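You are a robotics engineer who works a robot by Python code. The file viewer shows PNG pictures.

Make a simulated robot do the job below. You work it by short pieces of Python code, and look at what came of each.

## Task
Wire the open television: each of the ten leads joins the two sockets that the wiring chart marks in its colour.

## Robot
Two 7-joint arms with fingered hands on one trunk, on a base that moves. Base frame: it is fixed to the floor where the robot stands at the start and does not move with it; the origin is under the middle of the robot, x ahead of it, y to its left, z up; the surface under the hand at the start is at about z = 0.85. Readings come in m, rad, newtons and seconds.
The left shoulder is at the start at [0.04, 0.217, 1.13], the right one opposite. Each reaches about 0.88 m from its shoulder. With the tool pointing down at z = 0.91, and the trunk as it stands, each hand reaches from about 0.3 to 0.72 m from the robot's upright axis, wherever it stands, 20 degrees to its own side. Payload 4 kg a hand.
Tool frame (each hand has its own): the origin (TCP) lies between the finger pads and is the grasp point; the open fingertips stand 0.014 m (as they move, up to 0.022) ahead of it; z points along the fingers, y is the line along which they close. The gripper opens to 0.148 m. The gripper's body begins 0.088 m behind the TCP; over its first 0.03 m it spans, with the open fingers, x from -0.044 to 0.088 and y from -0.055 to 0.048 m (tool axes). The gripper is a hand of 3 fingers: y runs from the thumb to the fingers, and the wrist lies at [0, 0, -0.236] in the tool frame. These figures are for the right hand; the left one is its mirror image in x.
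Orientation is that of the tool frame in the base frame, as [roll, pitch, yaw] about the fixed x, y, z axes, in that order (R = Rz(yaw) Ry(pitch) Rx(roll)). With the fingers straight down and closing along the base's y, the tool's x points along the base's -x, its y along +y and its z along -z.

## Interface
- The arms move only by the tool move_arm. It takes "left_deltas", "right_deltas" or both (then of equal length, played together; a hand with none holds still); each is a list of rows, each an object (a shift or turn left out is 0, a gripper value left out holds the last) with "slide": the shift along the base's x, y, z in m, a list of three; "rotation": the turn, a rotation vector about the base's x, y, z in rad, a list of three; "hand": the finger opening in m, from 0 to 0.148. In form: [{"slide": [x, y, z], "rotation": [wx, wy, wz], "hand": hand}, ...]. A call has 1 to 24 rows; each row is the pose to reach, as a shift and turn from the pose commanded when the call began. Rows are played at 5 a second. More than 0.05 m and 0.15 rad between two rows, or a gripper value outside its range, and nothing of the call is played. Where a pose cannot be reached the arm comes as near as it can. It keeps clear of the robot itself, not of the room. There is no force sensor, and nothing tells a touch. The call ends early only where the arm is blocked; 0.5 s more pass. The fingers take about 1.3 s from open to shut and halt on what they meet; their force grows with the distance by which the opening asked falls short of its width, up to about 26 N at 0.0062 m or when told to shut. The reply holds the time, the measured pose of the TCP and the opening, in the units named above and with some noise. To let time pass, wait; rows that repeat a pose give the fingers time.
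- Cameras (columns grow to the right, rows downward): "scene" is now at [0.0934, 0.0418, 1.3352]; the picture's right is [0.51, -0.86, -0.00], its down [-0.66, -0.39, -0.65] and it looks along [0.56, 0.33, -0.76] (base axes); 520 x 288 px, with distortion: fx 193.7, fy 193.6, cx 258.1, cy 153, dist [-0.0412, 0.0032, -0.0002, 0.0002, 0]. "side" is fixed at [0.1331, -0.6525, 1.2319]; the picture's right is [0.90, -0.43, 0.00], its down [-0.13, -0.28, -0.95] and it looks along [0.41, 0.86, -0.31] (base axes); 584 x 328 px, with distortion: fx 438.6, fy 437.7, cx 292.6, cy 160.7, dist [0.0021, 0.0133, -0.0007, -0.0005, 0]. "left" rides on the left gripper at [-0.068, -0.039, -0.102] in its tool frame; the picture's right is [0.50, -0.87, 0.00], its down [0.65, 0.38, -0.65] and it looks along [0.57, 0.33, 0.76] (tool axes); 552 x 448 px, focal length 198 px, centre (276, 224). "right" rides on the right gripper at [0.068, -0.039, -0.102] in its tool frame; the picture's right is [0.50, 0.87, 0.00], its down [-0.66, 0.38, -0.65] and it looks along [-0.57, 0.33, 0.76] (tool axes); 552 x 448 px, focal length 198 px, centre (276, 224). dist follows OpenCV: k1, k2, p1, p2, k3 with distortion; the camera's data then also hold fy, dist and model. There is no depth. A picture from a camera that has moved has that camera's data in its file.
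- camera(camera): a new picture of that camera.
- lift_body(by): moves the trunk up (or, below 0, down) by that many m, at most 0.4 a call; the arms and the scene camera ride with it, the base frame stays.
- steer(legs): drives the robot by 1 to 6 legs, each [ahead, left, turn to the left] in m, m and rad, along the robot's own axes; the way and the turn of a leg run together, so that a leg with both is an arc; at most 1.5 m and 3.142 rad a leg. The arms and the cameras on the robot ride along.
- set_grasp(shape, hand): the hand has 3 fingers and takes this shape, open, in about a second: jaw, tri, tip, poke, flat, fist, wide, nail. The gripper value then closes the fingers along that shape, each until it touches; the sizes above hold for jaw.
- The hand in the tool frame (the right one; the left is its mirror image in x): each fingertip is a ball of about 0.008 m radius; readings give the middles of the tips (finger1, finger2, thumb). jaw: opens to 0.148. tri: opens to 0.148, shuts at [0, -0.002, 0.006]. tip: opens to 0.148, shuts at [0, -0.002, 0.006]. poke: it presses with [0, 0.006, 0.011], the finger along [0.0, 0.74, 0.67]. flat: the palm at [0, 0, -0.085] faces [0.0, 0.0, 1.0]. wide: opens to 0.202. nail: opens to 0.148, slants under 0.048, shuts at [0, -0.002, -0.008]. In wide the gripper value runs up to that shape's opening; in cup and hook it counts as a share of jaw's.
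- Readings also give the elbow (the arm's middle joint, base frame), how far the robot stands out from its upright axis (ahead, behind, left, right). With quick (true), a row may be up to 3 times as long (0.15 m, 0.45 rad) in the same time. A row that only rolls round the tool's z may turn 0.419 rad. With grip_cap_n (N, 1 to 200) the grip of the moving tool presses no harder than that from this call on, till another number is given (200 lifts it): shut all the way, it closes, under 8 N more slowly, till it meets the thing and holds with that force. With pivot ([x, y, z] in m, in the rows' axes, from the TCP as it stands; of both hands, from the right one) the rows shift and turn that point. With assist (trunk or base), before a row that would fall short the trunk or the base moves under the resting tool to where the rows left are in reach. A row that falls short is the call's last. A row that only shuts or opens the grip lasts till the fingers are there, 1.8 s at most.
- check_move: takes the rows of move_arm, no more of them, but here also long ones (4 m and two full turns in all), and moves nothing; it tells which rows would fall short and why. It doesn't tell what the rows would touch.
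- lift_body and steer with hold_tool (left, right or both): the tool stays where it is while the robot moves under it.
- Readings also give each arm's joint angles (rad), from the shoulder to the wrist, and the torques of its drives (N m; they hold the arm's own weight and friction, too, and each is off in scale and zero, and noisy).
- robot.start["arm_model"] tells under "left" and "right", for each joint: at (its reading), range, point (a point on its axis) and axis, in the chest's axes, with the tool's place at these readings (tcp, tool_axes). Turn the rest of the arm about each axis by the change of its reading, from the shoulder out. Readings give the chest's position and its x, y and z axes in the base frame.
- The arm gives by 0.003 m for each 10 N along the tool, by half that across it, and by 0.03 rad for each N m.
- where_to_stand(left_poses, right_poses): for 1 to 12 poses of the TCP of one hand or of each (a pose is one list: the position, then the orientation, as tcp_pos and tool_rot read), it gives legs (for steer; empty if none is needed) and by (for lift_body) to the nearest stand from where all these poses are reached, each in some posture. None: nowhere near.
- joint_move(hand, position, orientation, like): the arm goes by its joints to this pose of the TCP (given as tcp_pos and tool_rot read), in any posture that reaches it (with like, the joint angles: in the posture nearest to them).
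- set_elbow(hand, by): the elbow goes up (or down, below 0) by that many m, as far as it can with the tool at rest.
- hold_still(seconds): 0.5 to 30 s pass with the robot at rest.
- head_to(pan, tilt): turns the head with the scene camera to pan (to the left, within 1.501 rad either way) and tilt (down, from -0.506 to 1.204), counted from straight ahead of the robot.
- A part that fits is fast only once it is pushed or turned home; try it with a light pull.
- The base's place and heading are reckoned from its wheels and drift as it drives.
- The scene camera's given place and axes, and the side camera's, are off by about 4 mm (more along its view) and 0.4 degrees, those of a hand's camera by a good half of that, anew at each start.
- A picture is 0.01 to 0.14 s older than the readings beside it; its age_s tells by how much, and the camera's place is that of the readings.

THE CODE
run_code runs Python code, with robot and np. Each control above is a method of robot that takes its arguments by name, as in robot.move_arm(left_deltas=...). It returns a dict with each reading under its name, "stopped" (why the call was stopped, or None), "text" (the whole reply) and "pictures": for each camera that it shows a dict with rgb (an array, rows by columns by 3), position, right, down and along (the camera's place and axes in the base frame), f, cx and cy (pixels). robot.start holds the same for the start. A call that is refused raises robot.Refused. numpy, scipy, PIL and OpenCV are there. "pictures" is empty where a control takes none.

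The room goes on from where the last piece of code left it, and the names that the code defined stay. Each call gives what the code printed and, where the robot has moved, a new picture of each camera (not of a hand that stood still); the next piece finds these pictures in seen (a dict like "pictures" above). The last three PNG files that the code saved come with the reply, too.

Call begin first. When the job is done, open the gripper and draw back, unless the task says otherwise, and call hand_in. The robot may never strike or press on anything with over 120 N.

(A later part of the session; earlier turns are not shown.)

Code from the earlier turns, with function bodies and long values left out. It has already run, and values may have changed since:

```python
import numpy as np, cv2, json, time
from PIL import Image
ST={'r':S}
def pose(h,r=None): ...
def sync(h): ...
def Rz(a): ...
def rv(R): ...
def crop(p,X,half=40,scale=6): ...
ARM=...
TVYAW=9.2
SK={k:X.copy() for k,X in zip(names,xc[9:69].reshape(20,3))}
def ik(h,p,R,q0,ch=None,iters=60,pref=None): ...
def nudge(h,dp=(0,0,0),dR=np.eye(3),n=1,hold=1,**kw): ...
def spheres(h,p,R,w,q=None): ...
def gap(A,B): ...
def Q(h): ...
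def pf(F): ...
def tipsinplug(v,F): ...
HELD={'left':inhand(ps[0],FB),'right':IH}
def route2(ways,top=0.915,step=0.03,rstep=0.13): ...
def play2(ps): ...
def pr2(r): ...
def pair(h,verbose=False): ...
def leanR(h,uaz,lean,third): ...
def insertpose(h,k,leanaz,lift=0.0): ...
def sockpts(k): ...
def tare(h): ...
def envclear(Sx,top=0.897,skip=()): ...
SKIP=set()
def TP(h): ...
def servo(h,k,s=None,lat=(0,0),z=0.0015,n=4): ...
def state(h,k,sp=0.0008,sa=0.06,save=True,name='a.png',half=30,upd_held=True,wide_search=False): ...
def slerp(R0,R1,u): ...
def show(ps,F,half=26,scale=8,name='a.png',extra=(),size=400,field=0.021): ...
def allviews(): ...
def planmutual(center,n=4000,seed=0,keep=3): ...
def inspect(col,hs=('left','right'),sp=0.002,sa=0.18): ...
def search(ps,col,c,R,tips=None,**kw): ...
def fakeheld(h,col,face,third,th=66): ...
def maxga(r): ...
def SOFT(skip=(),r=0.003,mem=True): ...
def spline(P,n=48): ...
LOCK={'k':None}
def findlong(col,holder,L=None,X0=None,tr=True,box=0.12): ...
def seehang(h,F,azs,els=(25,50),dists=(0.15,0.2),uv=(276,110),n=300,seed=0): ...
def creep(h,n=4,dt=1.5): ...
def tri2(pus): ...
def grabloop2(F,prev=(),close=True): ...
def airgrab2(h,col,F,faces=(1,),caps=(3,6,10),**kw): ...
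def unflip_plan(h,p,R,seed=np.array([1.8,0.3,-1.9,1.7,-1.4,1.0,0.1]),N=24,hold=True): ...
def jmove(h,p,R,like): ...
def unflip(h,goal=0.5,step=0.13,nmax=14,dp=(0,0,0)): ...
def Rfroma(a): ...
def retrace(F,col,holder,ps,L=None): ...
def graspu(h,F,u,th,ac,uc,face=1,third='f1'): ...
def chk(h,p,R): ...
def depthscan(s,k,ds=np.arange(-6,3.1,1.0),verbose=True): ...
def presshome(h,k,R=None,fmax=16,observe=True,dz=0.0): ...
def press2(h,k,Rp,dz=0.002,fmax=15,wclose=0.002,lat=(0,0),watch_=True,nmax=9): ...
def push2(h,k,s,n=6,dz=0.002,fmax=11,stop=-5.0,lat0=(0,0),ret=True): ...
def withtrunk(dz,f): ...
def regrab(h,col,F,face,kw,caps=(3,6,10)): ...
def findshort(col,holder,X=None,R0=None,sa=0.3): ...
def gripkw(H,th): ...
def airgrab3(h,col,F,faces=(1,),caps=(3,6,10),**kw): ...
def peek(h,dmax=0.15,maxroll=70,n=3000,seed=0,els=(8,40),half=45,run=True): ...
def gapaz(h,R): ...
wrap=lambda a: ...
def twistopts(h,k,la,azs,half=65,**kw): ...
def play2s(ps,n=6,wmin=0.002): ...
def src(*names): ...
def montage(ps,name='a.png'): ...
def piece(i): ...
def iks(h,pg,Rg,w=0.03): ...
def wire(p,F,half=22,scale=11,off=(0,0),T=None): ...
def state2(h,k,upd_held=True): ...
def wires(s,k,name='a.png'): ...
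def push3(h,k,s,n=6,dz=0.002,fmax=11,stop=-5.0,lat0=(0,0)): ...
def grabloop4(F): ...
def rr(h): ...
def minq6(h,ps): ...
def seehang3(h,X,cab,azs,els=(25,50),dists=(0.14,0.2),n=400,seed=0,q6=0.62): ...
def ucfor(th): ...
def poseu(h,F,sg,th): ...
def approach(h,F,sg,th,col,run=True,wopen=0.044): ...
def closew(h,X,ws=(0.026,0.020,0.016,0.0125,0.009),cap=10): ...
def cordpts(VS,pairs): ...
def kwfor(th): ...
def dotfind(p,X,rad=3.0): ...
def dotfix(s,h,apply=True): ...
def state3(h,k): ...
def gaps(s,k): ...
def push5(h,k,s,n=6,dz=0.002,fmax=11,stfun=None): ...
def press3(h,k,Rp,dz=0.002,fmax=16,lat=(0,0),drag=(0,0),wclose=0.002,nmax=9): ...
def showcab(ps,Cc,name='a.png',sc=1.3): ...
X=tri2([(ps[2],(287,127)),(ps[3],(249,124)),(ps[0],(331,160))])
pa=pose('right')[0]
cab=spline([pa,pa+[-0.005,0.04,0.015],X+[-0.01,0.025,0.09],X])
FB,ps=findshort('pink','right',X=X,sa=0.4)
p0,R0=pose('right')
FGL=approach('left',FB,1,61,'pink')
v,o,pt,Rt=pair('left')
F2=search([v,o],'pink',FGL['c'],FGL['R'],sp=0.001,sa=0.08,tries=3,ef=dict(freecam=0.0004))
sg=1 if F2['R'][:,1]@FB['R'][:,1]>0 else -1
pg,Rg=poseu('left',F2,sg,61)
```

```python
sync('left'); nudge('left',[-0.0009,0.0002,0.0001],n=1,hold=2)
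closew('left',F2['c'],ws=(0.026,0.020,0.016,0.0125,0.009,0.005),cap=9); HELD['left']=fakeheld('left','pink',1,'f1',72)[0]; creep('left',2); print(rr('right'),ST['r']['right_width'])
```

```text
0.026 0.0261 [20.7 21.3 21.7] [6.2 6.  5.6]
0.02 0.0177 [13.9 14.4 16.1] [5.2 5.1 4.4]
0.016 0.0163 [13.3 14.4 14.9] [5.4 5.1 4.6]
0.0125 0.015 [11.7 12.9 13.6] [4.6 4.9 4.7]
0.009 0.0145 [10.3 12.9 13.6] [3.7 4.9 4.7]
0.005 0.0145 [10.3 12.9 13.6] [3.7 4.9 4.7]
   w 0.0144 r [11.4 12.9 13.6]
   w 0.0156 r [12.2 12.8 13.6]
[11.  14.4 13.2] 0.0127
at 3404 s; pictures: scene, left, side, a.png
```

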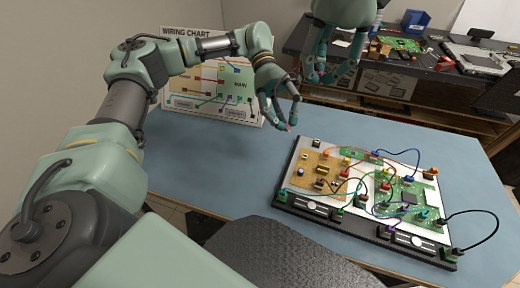

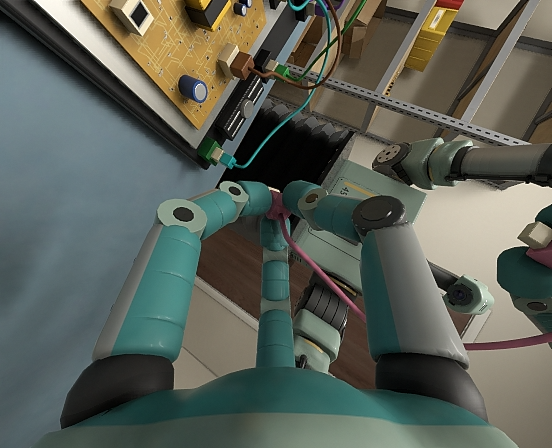

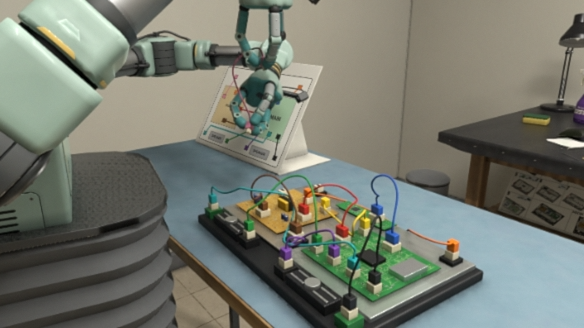

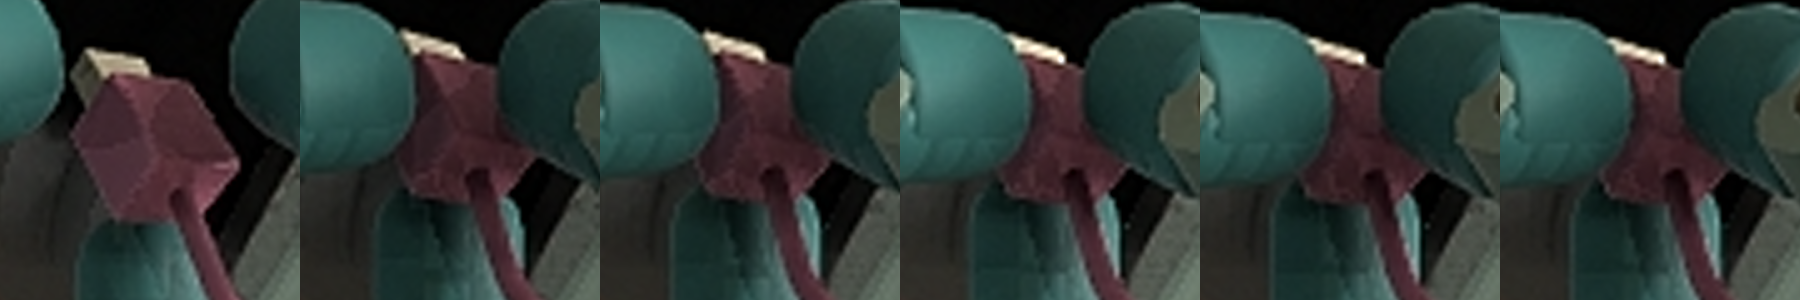

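```python
pL,RL=pose('left'); pR,RR_=pose('right'); RL1=leanR('left',80,25,'f1'); RR1=leanR('right',-90,22,'f1')
W={'left':[(pL+[0.005,0.01,0.015],slerp(RL,RL1,0.3)),(np.array([0.46,0.195,1.07]),RL1)],
   'right':[(np.array([0.45,0.085,1.14]),slerp(RR_,RR1,0.6)),(np.array([0.46,0.08,1.09]),RR1)]}
r=route2(W,step=0.01,rstep=0.07); pr2(r); print(maxga(r)); assert r['ok'] and r['oth']>0.012
play2s(r['ps'],n=20)
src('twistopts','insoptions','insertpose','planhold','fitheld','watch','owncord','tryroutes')
```

```text
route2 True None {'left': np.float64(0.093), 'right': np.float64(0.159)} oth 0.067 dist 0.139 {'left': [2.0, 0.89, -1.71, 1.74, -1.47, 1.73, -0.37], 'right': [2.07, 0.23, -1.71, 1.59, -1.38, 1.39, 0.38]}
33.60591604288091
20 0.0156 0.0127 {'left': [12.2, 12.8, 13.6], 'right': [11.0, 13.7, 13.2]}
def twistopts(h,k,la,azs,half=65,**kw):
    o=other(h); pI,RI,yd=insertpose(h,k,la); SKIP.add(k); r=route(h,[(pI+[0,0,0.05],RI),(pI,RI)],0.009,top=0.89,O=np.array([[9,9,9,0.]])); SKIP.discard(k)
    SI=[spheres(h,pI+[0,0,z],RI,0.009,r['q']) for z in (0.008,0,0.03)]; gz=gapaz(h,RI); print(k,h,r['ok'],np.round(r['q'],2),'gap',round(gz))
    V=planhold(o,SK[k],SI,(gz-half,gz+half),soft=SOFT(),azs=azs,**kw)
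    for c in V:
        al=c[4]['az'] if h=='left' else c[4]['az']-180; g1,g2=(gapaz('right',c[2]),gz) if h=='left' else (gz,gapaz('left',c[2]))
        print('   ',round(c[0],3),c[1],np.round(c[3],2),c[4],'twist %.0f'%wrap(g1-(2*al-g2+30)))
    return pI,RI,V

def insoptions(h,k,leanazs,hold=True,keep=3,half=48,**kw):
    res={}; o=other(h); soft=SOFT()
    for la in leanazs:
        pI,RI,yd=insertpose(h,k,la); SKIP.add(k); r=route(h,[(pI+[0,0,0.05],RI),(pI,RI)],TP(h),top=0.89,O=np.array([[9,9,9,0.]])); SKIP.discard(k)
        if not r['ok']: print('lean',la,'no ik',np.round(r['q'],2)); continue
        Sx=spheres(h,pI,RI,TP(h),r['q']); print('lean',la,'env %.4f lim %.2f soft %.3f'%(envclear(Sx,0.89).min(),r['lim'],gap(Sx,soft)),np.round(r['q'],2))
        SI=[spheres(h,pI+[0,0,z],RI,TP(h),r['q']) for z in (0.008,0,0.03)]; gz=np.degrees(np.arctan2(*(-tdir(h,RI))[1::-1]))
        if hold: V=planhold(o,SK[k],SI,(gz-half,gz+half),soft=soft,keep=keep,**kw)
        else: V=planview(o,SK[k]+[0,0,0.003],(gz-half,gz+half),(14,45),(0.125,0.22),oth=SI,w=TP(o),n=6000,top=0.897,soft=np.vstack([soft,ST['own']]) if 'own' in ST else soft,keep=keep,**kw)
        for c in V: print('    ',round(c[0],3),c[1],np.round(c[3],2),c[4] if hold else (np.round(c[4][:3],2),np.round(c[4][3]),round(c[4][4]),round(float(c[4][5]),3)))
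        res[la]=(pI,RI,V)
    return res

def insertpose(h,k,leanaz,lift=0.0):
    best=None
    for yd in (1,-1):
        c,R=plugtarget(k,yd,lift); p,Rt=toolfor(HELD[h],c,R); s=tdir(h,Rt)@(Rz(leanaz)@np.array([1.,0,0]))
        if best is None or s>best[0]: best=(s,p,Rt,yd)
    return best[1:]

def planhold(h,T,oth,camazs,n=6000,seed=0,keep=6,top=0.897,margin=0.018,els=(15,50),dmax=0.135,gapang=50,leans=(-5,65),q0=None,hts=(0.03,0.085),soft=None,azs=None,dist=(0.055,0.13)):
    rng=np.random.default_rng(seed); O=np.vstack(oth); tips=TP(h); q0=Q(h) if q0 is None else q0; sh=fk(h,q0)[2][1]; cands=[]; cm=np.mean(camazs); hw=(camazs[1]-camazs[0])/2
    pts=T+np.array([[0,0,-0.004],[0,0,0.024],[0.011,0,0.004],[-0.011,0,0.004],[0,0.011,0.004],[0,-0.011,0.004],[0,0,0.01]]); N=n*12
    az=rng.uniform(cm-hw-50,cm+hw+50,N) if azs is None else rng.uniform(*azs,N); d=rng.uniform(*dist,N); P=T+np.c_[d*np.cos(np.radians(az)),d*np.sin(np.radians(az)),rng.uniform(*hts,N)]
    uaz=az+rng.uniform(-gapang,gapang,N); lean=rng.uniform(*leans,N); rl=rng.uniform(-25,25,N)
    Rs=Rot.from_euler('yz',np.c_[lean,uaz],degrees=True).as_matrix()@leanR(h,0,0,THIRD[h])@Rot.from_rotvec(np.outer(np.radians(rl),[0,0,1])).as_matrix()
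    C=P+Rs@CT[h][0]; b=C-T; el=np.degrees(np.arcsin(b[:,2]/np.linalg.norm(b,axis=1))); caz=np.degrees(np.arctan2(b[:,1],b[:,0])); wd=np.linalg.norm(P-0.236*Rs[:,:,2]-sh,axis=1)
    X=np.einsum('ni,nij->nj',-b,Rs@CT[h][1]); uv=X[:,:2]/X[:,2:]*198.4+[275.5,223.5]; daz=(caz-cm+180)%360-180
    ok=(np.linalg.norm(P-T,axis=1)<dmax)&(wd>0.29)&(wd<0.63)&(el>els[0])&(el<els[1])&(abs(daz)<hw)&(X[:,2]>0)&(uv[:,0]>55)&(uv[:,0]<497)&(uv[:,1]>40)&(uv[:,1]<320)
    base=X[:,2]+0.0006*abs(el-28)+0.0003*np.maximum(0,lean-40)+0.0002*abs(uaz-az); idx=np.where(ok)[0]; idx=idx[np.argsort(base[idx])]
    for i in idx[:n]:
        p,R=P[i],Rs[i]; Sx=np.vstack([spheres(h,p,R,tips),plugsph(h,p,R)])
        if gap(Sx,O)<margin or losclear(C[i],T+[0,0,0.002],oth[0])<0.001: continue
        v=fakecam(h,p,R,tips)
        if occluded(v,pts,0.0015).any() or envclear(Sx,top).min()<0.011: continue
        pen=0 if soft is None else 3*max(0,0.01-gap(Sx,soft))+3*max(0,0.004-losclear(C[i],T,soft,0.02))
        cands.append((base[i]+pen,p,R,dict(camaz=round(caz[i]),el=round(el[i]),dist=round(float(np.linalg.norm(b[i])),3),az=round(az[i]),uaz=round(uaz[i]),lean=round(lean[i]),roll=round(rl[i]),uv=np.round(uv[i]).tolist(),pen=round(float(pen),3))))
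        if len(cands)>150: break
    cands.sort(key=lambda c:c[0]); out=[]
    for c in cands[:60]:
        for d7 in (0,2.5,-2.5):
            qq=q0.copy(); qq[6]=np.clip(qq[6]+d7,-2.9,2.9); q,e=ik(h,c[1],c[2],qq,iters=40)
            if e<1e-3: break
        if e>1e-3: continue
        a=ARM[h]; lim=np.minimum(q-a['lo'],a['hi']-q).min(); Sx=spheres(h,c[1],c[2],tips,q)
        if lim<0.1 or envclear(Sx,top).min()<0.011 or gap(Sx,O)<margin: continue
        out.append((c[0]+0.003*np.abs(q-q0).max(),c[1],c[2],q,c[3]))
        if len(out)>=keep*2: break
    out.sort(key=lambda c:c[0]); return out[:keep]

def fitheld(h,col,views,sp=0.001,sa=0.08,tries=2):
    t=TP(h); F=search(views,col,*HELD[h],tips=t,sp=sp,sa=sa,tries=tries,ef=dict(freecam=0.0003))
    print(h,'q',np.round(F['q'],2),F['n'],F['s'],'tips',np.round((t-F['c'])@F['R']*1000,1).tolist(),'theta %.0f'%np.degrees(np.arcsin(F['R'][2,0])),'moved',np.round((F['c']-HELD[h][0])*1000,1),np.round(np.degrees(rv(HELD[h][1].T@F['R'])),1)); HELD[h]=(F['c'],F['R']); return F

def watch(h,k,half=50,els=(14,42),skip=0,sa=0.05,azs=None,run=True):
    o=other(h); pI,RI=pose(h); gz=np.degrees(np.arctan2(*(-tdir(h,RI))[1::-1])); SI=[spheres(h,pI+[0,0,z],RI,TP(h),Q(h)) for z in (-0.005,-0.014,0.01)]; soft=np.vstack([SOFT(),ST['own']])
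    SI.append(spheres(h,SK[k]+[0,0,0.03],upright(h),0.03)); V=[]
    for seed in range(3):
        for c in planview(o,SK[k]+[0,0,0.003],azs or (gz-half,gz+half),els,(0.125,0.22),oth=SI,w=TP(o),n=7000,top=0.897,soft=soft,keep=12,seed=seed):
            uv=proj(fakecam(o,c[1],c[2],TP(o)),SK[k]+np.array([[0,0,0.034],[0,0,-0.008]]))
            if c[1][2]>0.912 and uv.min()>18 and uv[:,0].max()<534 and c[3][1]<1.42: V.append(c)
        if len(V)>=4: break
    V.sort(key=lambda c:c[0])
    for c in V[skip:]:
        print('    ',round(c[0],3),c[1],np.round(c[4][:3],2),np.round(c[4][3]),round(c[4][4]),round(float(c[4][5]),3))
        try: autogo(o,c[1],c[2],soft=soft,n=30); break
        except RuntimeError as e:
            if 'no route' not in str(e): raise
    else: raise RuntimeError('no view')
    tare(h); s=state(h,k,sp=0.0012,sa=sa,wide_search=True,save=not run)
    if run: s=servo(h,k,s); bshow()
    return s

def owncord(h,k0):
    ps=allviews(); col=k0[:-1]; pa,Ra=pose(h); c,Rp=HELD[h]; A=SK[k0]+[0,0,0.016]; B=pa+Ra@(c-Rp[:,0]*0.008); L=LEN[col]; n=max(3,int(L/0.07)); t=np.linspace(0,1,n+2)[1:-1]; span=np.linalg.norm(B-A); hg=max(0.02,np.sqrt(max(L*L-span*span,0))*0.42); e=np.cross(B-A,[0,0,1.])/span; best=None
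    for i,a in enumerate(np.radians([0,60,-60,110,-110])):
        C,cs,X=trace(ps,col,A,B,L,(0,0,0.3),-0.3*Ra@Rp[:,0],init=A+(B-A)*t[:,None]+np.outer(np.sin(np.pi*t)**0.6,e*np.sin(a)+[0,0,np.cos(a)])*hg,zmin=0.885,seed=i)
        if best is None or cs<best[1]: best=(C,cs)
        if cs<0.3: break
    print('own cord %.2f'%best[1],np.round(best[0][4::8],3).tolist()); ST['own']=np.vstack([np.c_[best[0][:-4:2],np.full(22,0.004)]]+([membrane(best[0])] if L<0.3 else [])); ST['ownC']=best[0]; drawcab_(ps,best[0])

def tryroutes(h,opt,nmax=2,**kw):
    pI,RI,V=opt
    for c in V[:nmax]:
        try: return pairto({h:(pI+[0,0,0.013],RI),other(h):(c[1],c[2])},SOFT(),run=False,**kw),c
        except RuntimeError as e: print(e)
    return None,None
at 3408 s; pictures: scene, right, left, side
```

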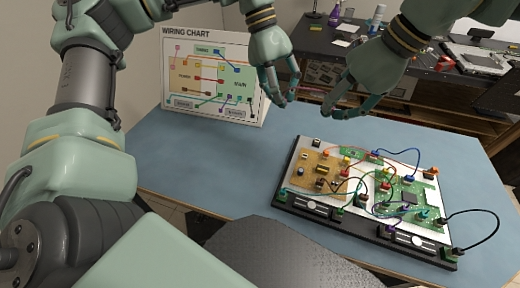

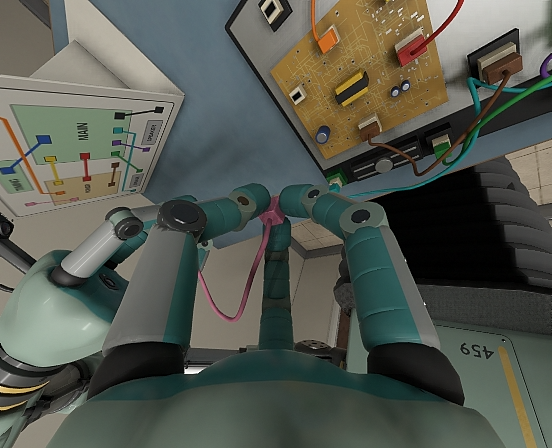

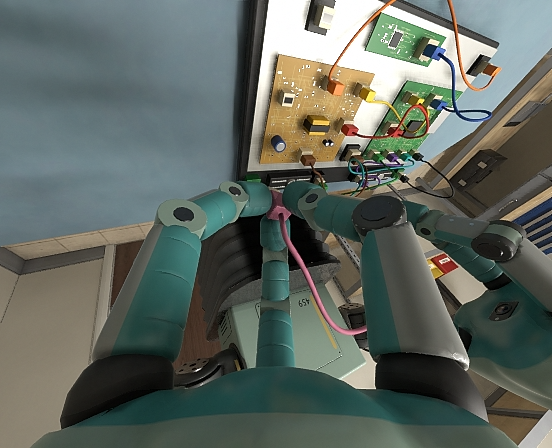

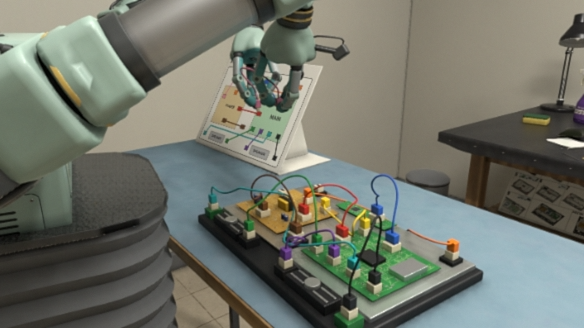

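```python
M=planmutual(np.array([0.46,0.135,1.08]),keep=8)
for m in M: print(round(m[0],3),'ga %.0f'%maxga(m[3]),'dist %.3f oth %.3f'%(m[3]['dist'],m[3]['oth']),np.round(m[3]['q']['left'],2),np.round(m[3]['q']['right'],2),len(m[3]['ps']['left']))
```

```text
154 mutual candidates
0.352 ga 30 dist 0.097 oth 0.043 [ 2.03  0.9  -1.68  1.86 -1.43  1.65 -0.03] [ 2.04  0.22 -1.72  1.59 -1.4   1.27  0.28] 2
0.354 ga 29 dist 0.092 oth 0.036 [ 2.01  0.81 -1.7   1.73 -1.47  1.67 -0.3 ] [ 2.05  0.28 -1.69  1.77 -1.41  1.13  0.67] 2
0.354 ga 33 dist 0.111 oth 0.029 [ 2.15  0.81 -1.75  2.06 -1.75  1.63  0.92] [ 1.87  0.13 -1.64  1.15 -1.18  1.74 -0.69] 7
0.355 ga 38 dist 0.109 oth 0.032 [ 2.09  0.66 -1.81  1.54 -1.49  1.99 -1.03] [ 2.22  0.21 -1.86  2.   -1.86  1.    1.75] 6
0.357 ga 34 dist 0.111 oth 0.039 [ 2.08  0.94 -1.69  2.06 -1.69  1.49  0.54] [ 2.06  0.08 -1.76  1.33 -1.31  1.67 -0.39] 5
0.358 ga 30 dist 0.105 oth 0.040 [ 2.04  0.91 -1.69  1.93 -1.58  1.52  0.2 ] [ 2.06  0.18 -1.71  1.53 -1.32  1.43  0.09] 3
0.358 ga 28 dist 0.112 oth 0.029 [ 2.13  0.87 -1.73  2.13 -1.79  1.57  0.95] [ 2.06  0.03 -1.77  1.2  -1.32  1.75 -0.66] 7
0.363 ga 51 dist 0.113 oth 0.032 [ 2.15  0.83 -1.74  2.11 -1.78  1.62  1.15] [ 1.88 -0.06 -1.78  0.75 -1.26  2.21 -1.37] 9
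at 3408 s; pictures: none, as the robot has not moved
```

```python
play2(M[0][3]['ps']); print(ST['r']['left_width'],ST['r']['right_width']); inspect('pink',sp=0.002,sa=0.18)
```

```text
0.0156 0.0129
left q [0.68 0.8 ] [105, 87] [92. 92. 92.] tips [[0.5, 13.4, -1.8], [-5.7, -4.2, -11.7], [-5.0, -2.7, 12.1]] theta 72 moved [-3.9  1.8 -0.3] [ 4.4  1.3 -0.5]
right q [0.74 0.73] [108, 92] [123. 123. 123.] tips [[3.6, 12.5, -0.1], [-0.6, -4.3, 11.9], [-1.5, -3.9, -11.6]] theta 74 moved [ 2.5  1.4 -3.5] [-0.6 -2.6 -2.4]
at 3410 s; pictures: scene, right, left, side, a.png
```

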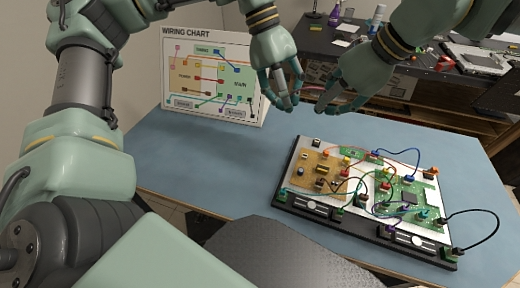

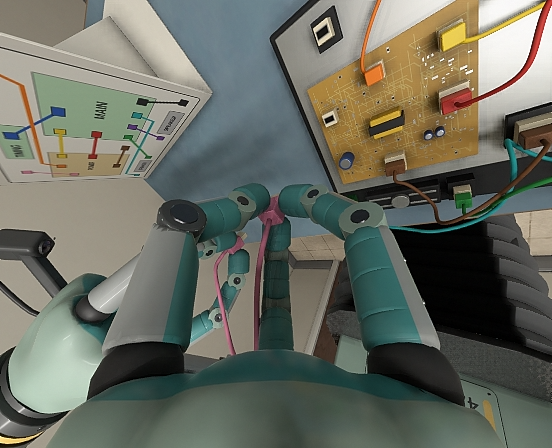

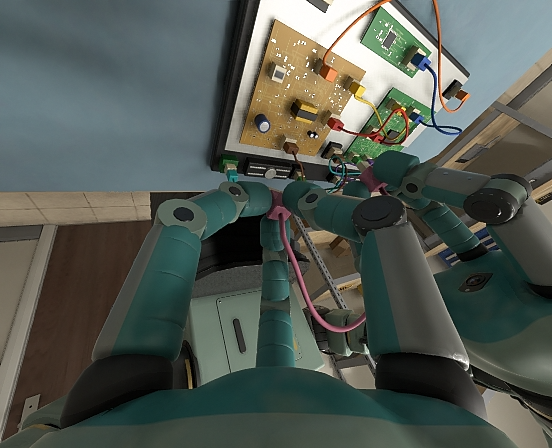

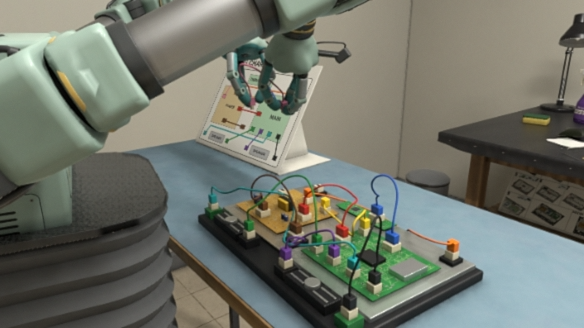

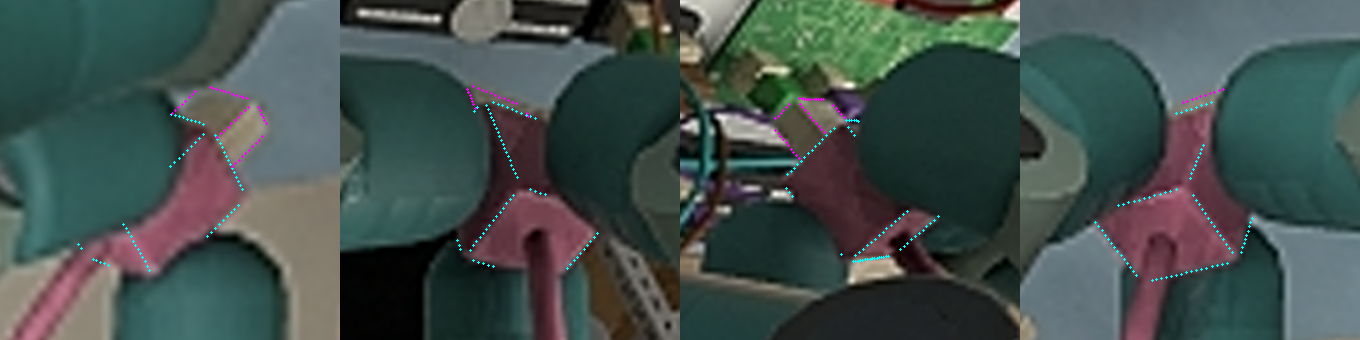

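```python
OPT={}
OPT['RA']=twistopts('right','pinkA',-81,(60,170),els=(15,42),dmax=0.125,dist=(0.05,0.12),hts=(0.025,0.09),gapang=65,leans=(-5,65),keep=4)
OPT['LA']=twistopts('left','pinkA',99,(-150,-30),els=(15,42),dmax=0.125,dist=(0.05,0.12),hts=(0.025,0.09),gapang=65,leans=(-5,65),keep=4)
OPT['RB']=twistopts('right','pinkB',-81,(40,170),els=(15,42),dmax=0.125,dist=(0.05,0.12),hts=(0.025,0.09),gapang=65,leans=(-5,65),keep=4)
OPT['LB']=twistopts('left','pinkB',99,(-150,-10),els=(15,42),dmax=0.125,dist=(0.05,0.12),hts=(0.025,0.09),gapang=65,leans=(-5,65),keep=4)
for h,k,la in (('right','pinkA',-81),('right','pinkB',-81),('left','pinkA',99),('left','pinkB',99)):
    pI,RI,yd=insertpose(h,k,la); SKIP.add(k); S=spheres(h,pI,RI,0.028); print(h,k,'env %.4f soft %.4f'%(envclear(S[S[:,2]>0.912],0.89).min(),gap(S,SOFT()))); SKIP.discard(k)
```

```text
pinkA right True [ 1.76  0.01 -1.92  1.17 -1.47  1.29 -0.  ] gap 99
    0.137 [0.5149 0.2021 0.9212] [ 1.74  0.7  -1.85  1.4  -1.5   1.72 -1.19] {'camaz': 64, 'el': 39, 'dist': 0.163, 'az': 115, 'uaz': 52, 'lean': 25, 'roll': 5, 'uv': [402.0, 64.0], 'pen': 0.0} twist 66
    0.138 [0.4995 0.2027 0.9226] [ 1.6   0.8  -1.75  1.34 -1.27  1.72 -1.25] {'camaz': 73, 'el': 27, 'dist': 0.175, 'az': 121, 'uaz': 63, 'lean': 44, 'roll': 8, 'uv': [377.0, 43.0], 'pen': 0.0} twist 60
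    0.138 [0.4992 0.1843 0.9228] [ 1.67  0.81 -1.75  1.54 -1.4   1.54 -1.03] {'camaz': 73, 'el': 40, 'dist': 0.161, 'az': 127, 'uaz': 68, 'lean': 32, 'roll': 16, 'uv': [361.0, 54.0], 'pen': 0.0} twist 44
    0.138 [0.5016 0.1806 0.9237] [ 1.54  0.81 -1.68  1.37 -1.21  1.63 -1.25] {'camaz': 71, 'el': 30, 'dist': 0.161, 'az': 127, 'uaz': 67, 'lean': 48, 'roll': 14, 'uv': [334.0, 53.0], 'pen': 0.0} twist 42
pinkA left True [ 1.74  0.57 -1.82  1.61 -1.72  1.31  0.33] gap -77
    0.146 [0.52   0.0291 0.9598] [ 1.5   0.29 -1.61  0.98 -1.07  1.75 -1.01] {'camaz': -60, 'el': 27, 'dist': 0.167, 'az': -119, 'uaz': -55, 'lean': 60, 'roll': 5, 'uv': [254.0, 43.0], 'pen': 0.0} twist -115
    0.149 [0.5361 0.0231 0.9292] [ 1.67  0.14 -1.84  0.93 -1.29  1.77 -1.23] {'camaz': -46, 'el': 37, 'dist': 0.159, 'az': -107, 'uaz': -44, 'lean': 34, 'roll': -3, 'uv': [204.0, 91.0], 'pen': 0.0} twist -114
    0.15 [0.5299 0.0418 0.9679] [ 1.54  0.17 -1.69  0.77 -1.08  1.93 -0.85] {'camaz': -58, 'el': 24, 'dist': 0.164, 'az': -116, 'uaz': -52, 'lean': 60, 'roll': 25, 'uv': [240.0, 59.0], 'pen': 0.0} twist -150
    0.151 [0.5301 0.0342 0.9386] [ 1.47  0.22 -1.62  0.84 -1.11  1.83 -1.31] {'camaz': -52, 'el': 25, 'dist': 0.157, 'az': -114, 'uaz': -54, 'lean': 60, 'roll': -6, 'uv': [260.0, 77.0], 'pen': 0.0} twist -101
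pinkB right True [ 1.83  0.07 -1.92  1.55 -1.55  1.15  0.37] gap 99
    0.132 [0.4136 0.1923 0.9247] [ 1.62  1.01 -1.72  1.83 -1.32  1.47 -0.86] {'camaz': 74, 'el': 33, 'dist': 0.161, 'az': 130, 'uaz': 65, 'lean': 40, 'roll': 8, 'uv': [363.0, 43.0], 'pen': 0.0} twist 44
    0.135 [0.4117 0.1878 0.9221] [ 1.61  1.05 -1.71  1.91 -1.34  1.36 -0.74] {'camaz': 78, 'el': 33, 'dist': 0.162, 'az': 132, 'uaz': 72, 'lean': 39, 'roll': 12, 'uv': [360.0, 54.0], 'pen': 0.0} twist 42
    0.138 [0.436  0.2201 0.9226] [ 1.62  0.92 -1.77  1.55 -1.31  1.75 -1.31] {'camaz': 64, 'el': 27, 'dist': 0.175, 'az': 112, 'uaz': 54, 'lean': 44, 'roll': 8, 'uv': [377.0, 43.0], 'pen': 0.0} twist 69
    0.138 [0.4303 0.1894 0.9277] [ 1.61  0.92 -1.72  1.68 -1.31  1.61 -1.3 ] {'camaz': 61, 'el': 41, 'dist': 0.153, 'az': 123, 'uaz': 58, 'lean': 41, 'roll': 22, 'uv': [312.0, 45.0], 'pen': 0.0} twist 34
pinkB left True [ 1.77  0.71 -1.83  1.97 -1.82  1.28  0.58] gap -77
    0.147 [0.4694 0.0405 0.9632] [ 1.52  0.13 -1.72  0.83 -1.17  2.15 -1.49] {'camaz': -35, 'el': 28, 'dist': 0.16, 'az': -99, 'uaz': -35, 'lean': 64, 'roll': 1, 'uv': [285.0, 49.0], 'pen': 0.001} twist -128
    0.151 [0.432  0.0446 0.964 ] [ 1.44  0.51 -1.52  1.62 -1.06  1.23 -0.34] {'camaz': -68, 'el': 26, 'dist': 0.168, 'az': -126, 'uaz': -62, 'lean': 60, 'roll': 12, 'uv': [244.0, 41.0], 'pen': 0.006} twist -120
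    0.152 [0.4688 0.0405 0.9741] [ 1.59  0.17 -1.74  0.96 -1.14  2.   -1.04] {'camaz': -41, 'el': 29, 'dist': 0.173, 'az': -99, 'uaz': -36, 'lean': 57, 'roll': 19, 'uv': [248.0, 51.0], 'pen': 0.0} twist -158
    0.153 [0.4743 0.0393 0.9761] [ 1.53  0.15 -1.69  0.85 -1.16  2.13 -1.44] {'camaz': -35, 'el': 30, 'dist': 0.173, 'az': -95, 'uaz': -37, 'lean': 64, 'roll': 2, 'uv': [299.0, 45.0], 'pen': 0.0} twist -138
right pinkA env 0.0149 soft -0.0032
right pinkB env 0.0092 soft 0.0150
left pinkA env 0.0171 soft 0.0097
left pinkB env 0.0171 soft 0.0367
at 3410 s; pictures: none, as the robot has not moved
```

```python
pI,RI,V=OPT['RB']; c=V[1]; LOCK['k']='pinkB'
pL,RL=pose('left'); pR,RR_=pose('right')
W={'left':[(c[1]+[0.015,0.005,0.10],slerp(RL,c[2],0.7)),(c[1]+[0,0,0.04],c[2]),(c[1]+[0,0,0.003],c[2])],
   'right':[(pI+[0,0,0.12],RI),(pI+[0,0,0.055],RI),(pI+[0,0,0.016],RI)]}
SKIP.add('pinkB'); r=route2(W,step=0.012,rstep=0.07,top=0.897); SKIP.discard('pinkB'); pr2(r); print(maxga(r))
soft=SOFT(); print([round(min(gap(spheres(h,p_,R_,TP(h)),soft) for p_,R_ in r['ps'][h]),3) for h in ('left','right')])
assert r['ok'] and r['oth']>0.012
play2s(r['ps'],n=20); tare('right')
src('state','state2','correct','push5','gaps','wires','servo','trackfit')
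```

```text
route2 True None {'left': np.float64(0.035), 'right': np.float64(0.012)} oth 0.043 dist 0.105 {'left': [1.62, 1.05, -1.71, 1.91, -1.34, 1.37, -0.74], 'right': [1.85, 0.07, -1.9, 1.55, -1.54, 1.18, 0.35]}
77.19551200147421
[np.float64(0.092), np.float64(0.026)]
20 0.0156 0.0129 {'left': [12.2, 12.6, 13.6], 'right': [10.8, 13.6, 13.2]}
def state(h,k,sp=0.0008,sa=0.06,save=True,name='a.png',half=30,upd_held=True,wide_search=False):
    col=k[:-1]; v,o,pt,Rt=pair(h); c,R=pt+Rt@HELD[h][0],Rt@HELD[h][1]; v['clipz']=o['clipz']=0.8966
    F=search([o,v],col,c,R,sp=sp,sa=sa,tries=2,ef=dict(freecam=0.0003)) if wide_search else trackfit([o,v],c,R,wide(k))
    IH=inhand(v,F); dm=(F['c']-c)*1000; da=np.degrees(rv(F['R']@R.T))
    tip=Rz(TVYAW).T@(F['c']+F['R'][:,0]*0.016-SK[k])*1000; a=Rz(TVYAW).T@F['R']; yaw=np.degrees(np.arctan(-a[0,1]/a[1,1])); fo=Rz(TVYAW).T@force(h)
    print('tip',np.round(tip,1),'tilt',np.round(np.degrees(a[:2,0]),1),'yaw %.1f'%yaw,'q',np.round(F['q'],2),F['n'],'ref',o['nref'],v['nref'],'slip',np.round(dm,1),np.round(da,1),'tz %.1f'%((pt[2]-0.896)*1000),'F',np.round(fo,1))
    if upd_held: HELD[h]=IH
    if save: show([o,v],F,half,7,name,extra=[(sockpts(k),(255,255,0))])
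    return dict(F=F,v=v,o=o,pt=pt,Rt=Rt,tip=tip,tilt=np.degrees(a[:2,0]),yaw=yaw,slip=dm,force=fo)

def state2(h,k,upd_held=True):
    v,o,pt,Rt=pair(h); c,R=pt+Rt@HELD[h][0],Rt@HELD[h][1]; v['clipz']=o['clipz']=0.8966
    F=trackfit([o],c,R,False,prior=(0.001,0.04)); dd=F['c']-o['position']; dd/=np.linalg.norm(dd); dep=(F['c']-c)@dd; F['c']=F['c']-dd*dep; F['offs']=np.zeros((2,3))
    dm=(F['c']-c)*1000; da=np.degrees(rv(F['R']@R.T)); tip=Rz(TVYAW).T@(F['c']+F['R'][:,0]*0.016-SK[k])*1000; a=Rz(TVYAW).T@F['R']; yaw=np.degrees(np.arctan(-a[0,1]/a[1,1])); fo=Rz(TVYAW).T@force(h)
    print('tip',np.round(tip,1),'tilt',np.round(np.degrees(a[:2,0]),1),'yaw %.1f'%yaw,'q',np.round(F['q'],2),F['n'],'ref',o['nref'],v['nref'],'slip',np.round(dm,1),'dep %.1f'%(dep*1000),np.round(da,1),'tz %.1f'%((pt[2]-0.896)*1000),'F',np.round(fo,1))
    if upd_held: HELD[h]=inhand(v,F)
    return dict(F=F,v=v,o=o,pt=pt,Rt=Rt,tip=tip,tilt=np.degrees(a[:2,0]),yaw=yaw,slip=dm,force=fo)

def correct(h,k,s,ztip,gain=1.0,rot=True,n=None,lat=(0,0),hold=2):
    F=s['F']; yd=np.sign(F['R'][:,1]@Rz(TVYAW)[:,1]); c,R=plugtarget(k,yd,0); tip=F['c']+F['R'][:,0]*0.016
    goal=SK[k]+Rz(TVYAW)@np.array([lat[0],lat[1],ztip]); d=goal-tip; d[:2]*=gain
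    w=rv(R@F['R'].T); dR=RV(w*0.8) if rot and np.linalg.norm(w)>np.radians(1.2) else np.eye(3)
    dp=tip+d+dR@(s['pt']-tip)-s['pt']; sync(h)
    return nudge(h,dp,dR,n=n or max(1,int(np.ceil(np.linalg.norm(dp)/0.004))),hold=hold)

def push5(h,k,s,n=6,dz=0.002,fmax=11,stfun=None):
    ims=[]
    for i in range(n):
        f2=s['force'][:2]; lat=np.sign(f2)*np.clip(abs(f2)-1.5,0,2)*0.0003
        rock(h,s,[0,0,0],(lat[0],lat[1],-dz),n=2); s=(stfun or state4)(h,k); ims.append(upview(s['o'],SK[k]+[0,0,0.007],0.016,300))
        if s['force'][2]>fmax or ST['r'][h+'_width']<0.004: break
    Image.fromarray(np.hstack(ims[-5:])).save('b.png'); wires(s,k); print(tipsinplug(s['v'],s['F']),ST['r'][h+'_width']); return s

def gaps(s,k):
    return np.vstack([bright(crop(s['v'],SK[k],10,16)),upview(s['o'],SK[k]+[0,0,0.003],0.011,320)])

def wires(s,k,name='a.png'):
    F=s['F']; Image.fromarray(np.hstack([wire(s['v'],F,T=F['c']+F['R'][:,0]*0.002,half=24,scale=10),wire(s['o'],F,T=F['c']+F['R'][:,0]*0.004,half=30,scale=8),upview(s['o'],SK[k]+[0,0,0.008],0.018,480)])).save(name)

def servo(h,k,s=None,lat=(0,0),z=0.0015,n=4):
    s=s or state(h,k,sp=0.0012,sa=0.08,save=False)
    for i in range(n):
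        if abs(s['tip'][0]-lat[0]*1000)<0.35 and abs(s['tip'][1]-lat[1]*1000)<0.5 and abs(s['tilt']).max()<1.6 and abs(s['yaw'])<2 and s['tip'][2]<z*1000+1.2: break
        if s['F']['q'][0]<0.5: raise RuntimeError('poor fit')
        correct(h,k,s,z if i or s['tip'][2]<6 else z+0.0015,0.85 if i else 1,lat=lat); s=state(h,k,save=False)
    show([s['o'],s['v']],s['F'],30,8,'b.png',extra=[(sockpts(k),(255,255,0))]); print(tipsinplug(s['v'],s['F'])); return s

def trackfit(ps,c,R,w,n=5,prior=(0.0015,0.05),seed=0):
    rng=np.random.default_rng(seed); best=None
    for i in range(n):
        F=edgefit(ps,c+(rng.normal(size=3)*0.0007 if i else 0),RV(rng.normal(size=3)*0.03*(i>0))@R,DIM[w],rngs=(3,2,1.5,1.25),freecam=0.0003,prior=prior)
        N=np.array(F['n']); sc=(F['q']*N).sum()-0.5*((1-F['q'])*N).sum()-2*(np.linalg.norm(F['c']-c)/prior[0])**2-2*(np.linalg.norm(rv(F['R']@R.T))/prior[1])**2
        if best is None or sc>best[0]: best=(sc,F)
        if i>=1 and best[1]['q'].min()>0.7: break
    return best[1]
at 3414 s; pictures: scene, right, left, side
```

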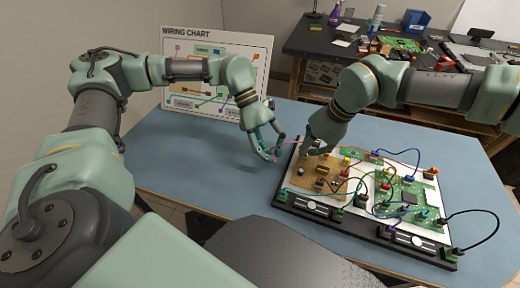

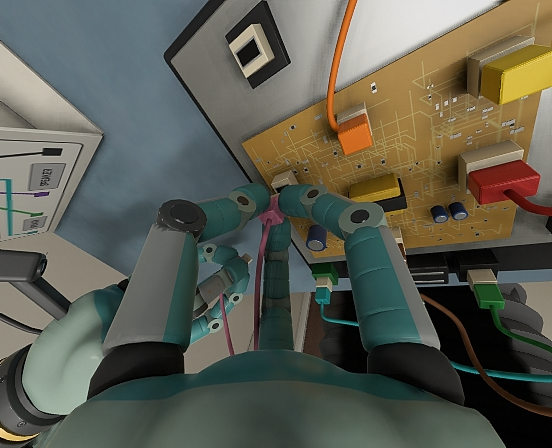

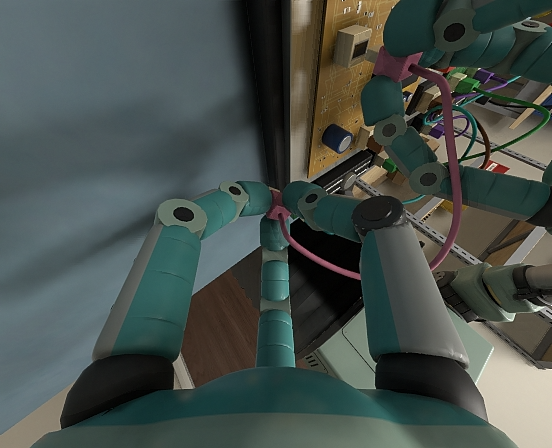

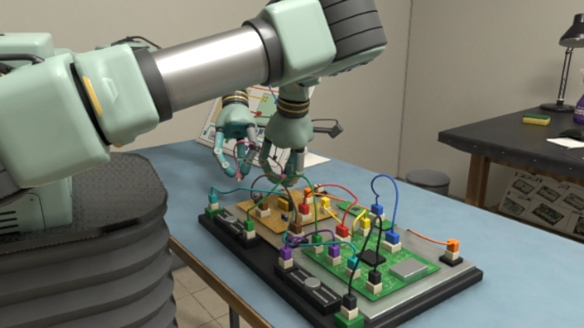

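```python
s=state('right','pinkB',sp=0.0012,sa=0.06,wide_search=True); wires(s,'pinkB','b.png'); print(tipsinplug(s['v'],s['F']),s['o'].get('lock'),s['v'].get('lock'))
```

```text
tip [1.1 1.6 8.9] tilt [1.8 0.7] yaw 1.7 q [0.65 0.6 ] [110, 92] ref 11 11 slip [-0.8  0.6 -0.5] [ 0.6 -1.4  1.3] tz 29.6 F [ 0.2  0.9 -2.2]
[[3.0, 13.2, -0.4], [-1.4, -3.9, 11.2], [-1.7, -3.0, -12.3]] [-0.0001  0.001   0.001 ] [ 0.0004 -0.0003  0.0003]
at 3414 s; pictures: scene, side, a.png, b.png
```

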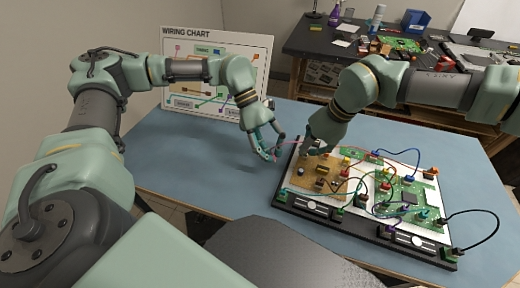

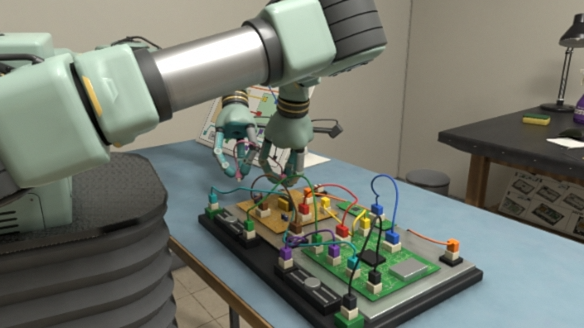

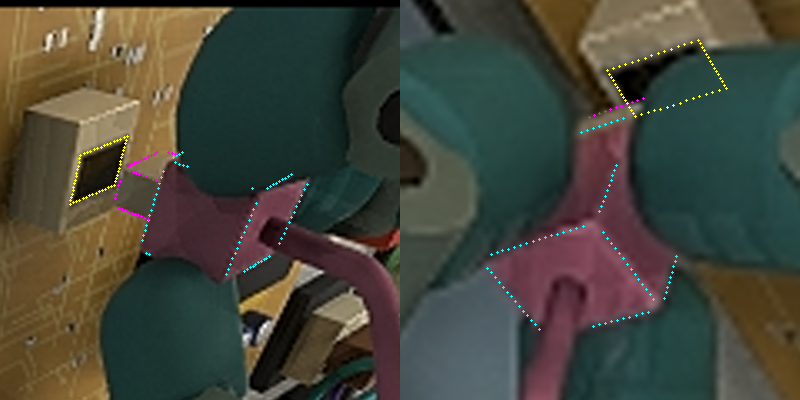

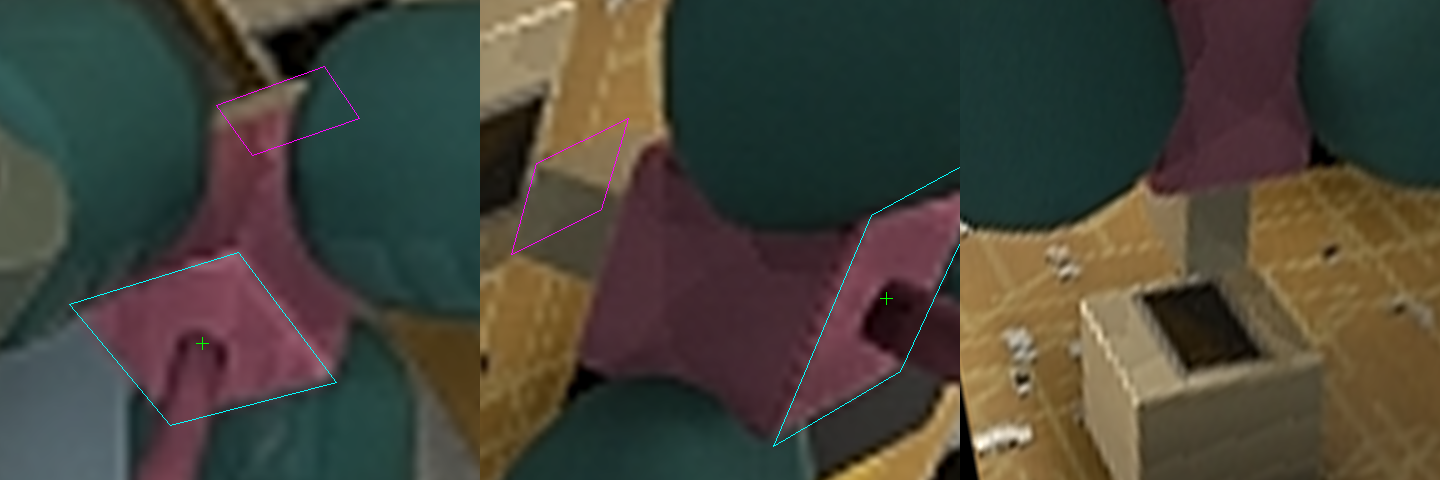

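```python
s=servo('right','pinkB',s); Image.fromarray(gaps(s,'pinkB')).save('a.png'); print(rr('left'),rr('right'))
```

```text
tip [ 0.2 -0.2  3.1] tilt [-0.6  0.7] yaw -1.0 q [0.69 0.73] [116, 95] ref 10 11 slip [ 0.2 -0.2  0.1] [ 0.5  1.  -1.3] tz 23.7 F [-0.   0.1 -1.4]
tip [-0.9  2.8  1.4] tilt [0.8 5.9] yaw 0.7 q [0.69 0.56] [124, 73] ref 10 11 slip [-0.8  0.8  1. ] [ 6.  -0.2  0.9] tz 20.9 F [ 0.2  0.4 -1.2]
tip [-0.8  1.1  2.1] tilt [-0.1  2.5] yaw 0.3 q [0.84 0.47] [77, 17] ref 10 11 slip [-0.6  0.4 -0.3] [1.2 0.6 0.2] tz 22.4 F [ 0.4  1.9 -2.8]
tip [0.3 0.7 1.3] tilt [0.9 0.4] yaw -0.1 q [0.86 0.24] [73, 21] ref 10 11 slip [ 0.  -0.   0.3] [ 0.2 -0.8 -0.5] tz 21.5 F [-0.4  1.2 -0.7]
[[-1.0, 10.5, -0.5], [-0.8, -0.3, 8.1], [0.1, -0.8, -9.4]]
[12.2 11.2 13.6] [ 6.3 10.7  9.1]
at 3420 s; pictures: scene, right, side, b.png, a.png
```

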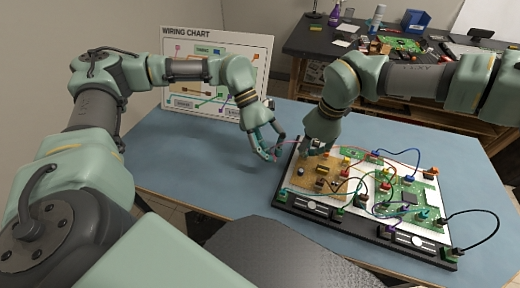

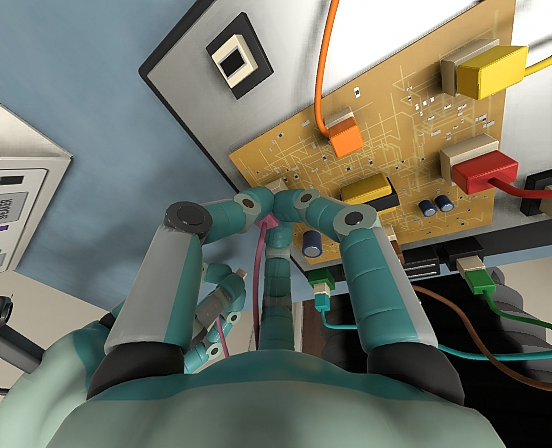

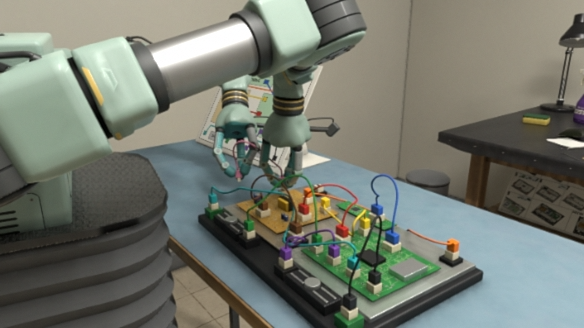

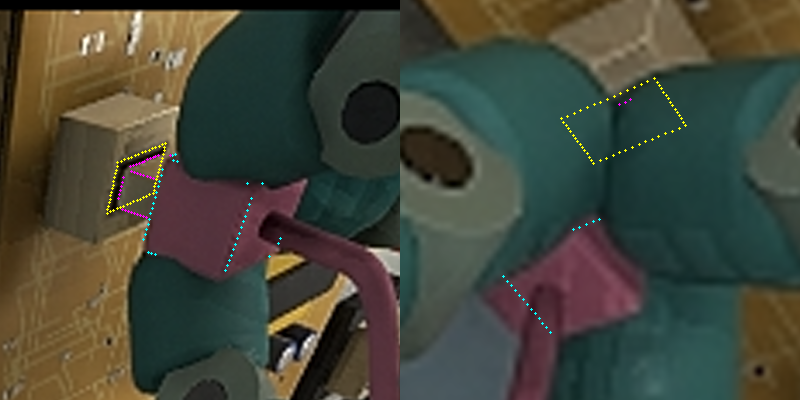

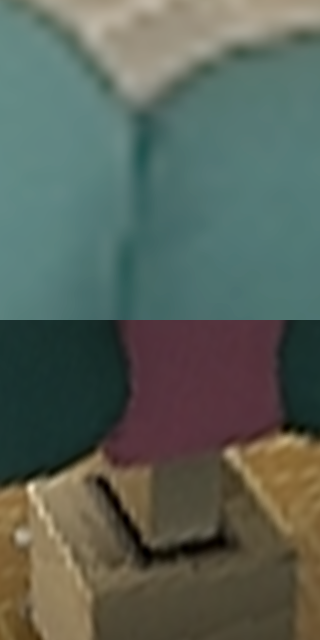

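```python
print(ST['r']['right_width'],TP('right')*1000)
v,o,pt,Rt=pair('right'); v['clipz']=o['clipz']=0.8966; F0=s['F']; d=F0['c']-o['position']; d/=np.linalg.norm(d); res=[]
for x in (0,-2,-4,-6):
    G=search([o,v],'pink',F0['c']+d*x*1e-3,F0['R'],sp=0.001,sa=0.1,tries=2,ef=dict(freecam=0.0003))
    tip=Rz(TVYAW).T@(G['c']+G['R'][:,0]*0.016-SK['pinkB'])*1000; a=Rz(TVYAW).T@G['R']
    print(x,np.round(tip,1),np.round(np.degrees(a[:2,0]),1),np.round(G['q'],2),G['n'],tipsinplug(v,G)); res.append(((np.array(G['q'])*G['n']).sum(),G))
G=max(res,key=lambda r:r[0])[1]; show([o,v],G,26,9,'a.png',extra=[(sockpts('pinkB'),(255,255,0))])
Image.fromarray(np.hstack([crop(v,G['c'],26,9),crop(o,G['c'],39,6)])).save('b.png'); print(rr('right'),rr('left'))
```

```text
0.0086 [[ 4.9  4.   2.4]
 [-8.6  6.3  3.9]
 [-0.4 -9.1  5.1]]
0 [1.  2.6 2.7] [ 0.1 -1.3] [0.72 0.69] [120, 42] [[0.8, 12.8, 0.8], [0.8, 1.8, 9.1], [1.4, 1.8, -8.3]]
-2 [1.  2.6 2.7] [ 0.1 -1.2] [0.72 0.67] [120, 43] [[0.8, 12.8, 0.8], [0.8, 1.9, 9.1], [1.5, 1.8, -8.3]]
-4 [1.  2.6 2.7] [ 0.1 -1.2] [0.72 0.72] [120, 43] [[0.7, 12.8, 0.8], [0.8, 1.8, 9.1], [1.4, 1.8, -8.3]]
-6 [1.  2.6 2.7] [ 0.1 -1.2] [0.72 0.7 ] [120, 43] [[0.7, 12.8, 0.8], [0.8, 1.8, 9.1], [1.4, 1.8, -8.3]]
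[ 6.3 10.7  9.1] [12.2 11.2 13.6]
at 3421 s; pictures: scene, side, a.png, b.png
```

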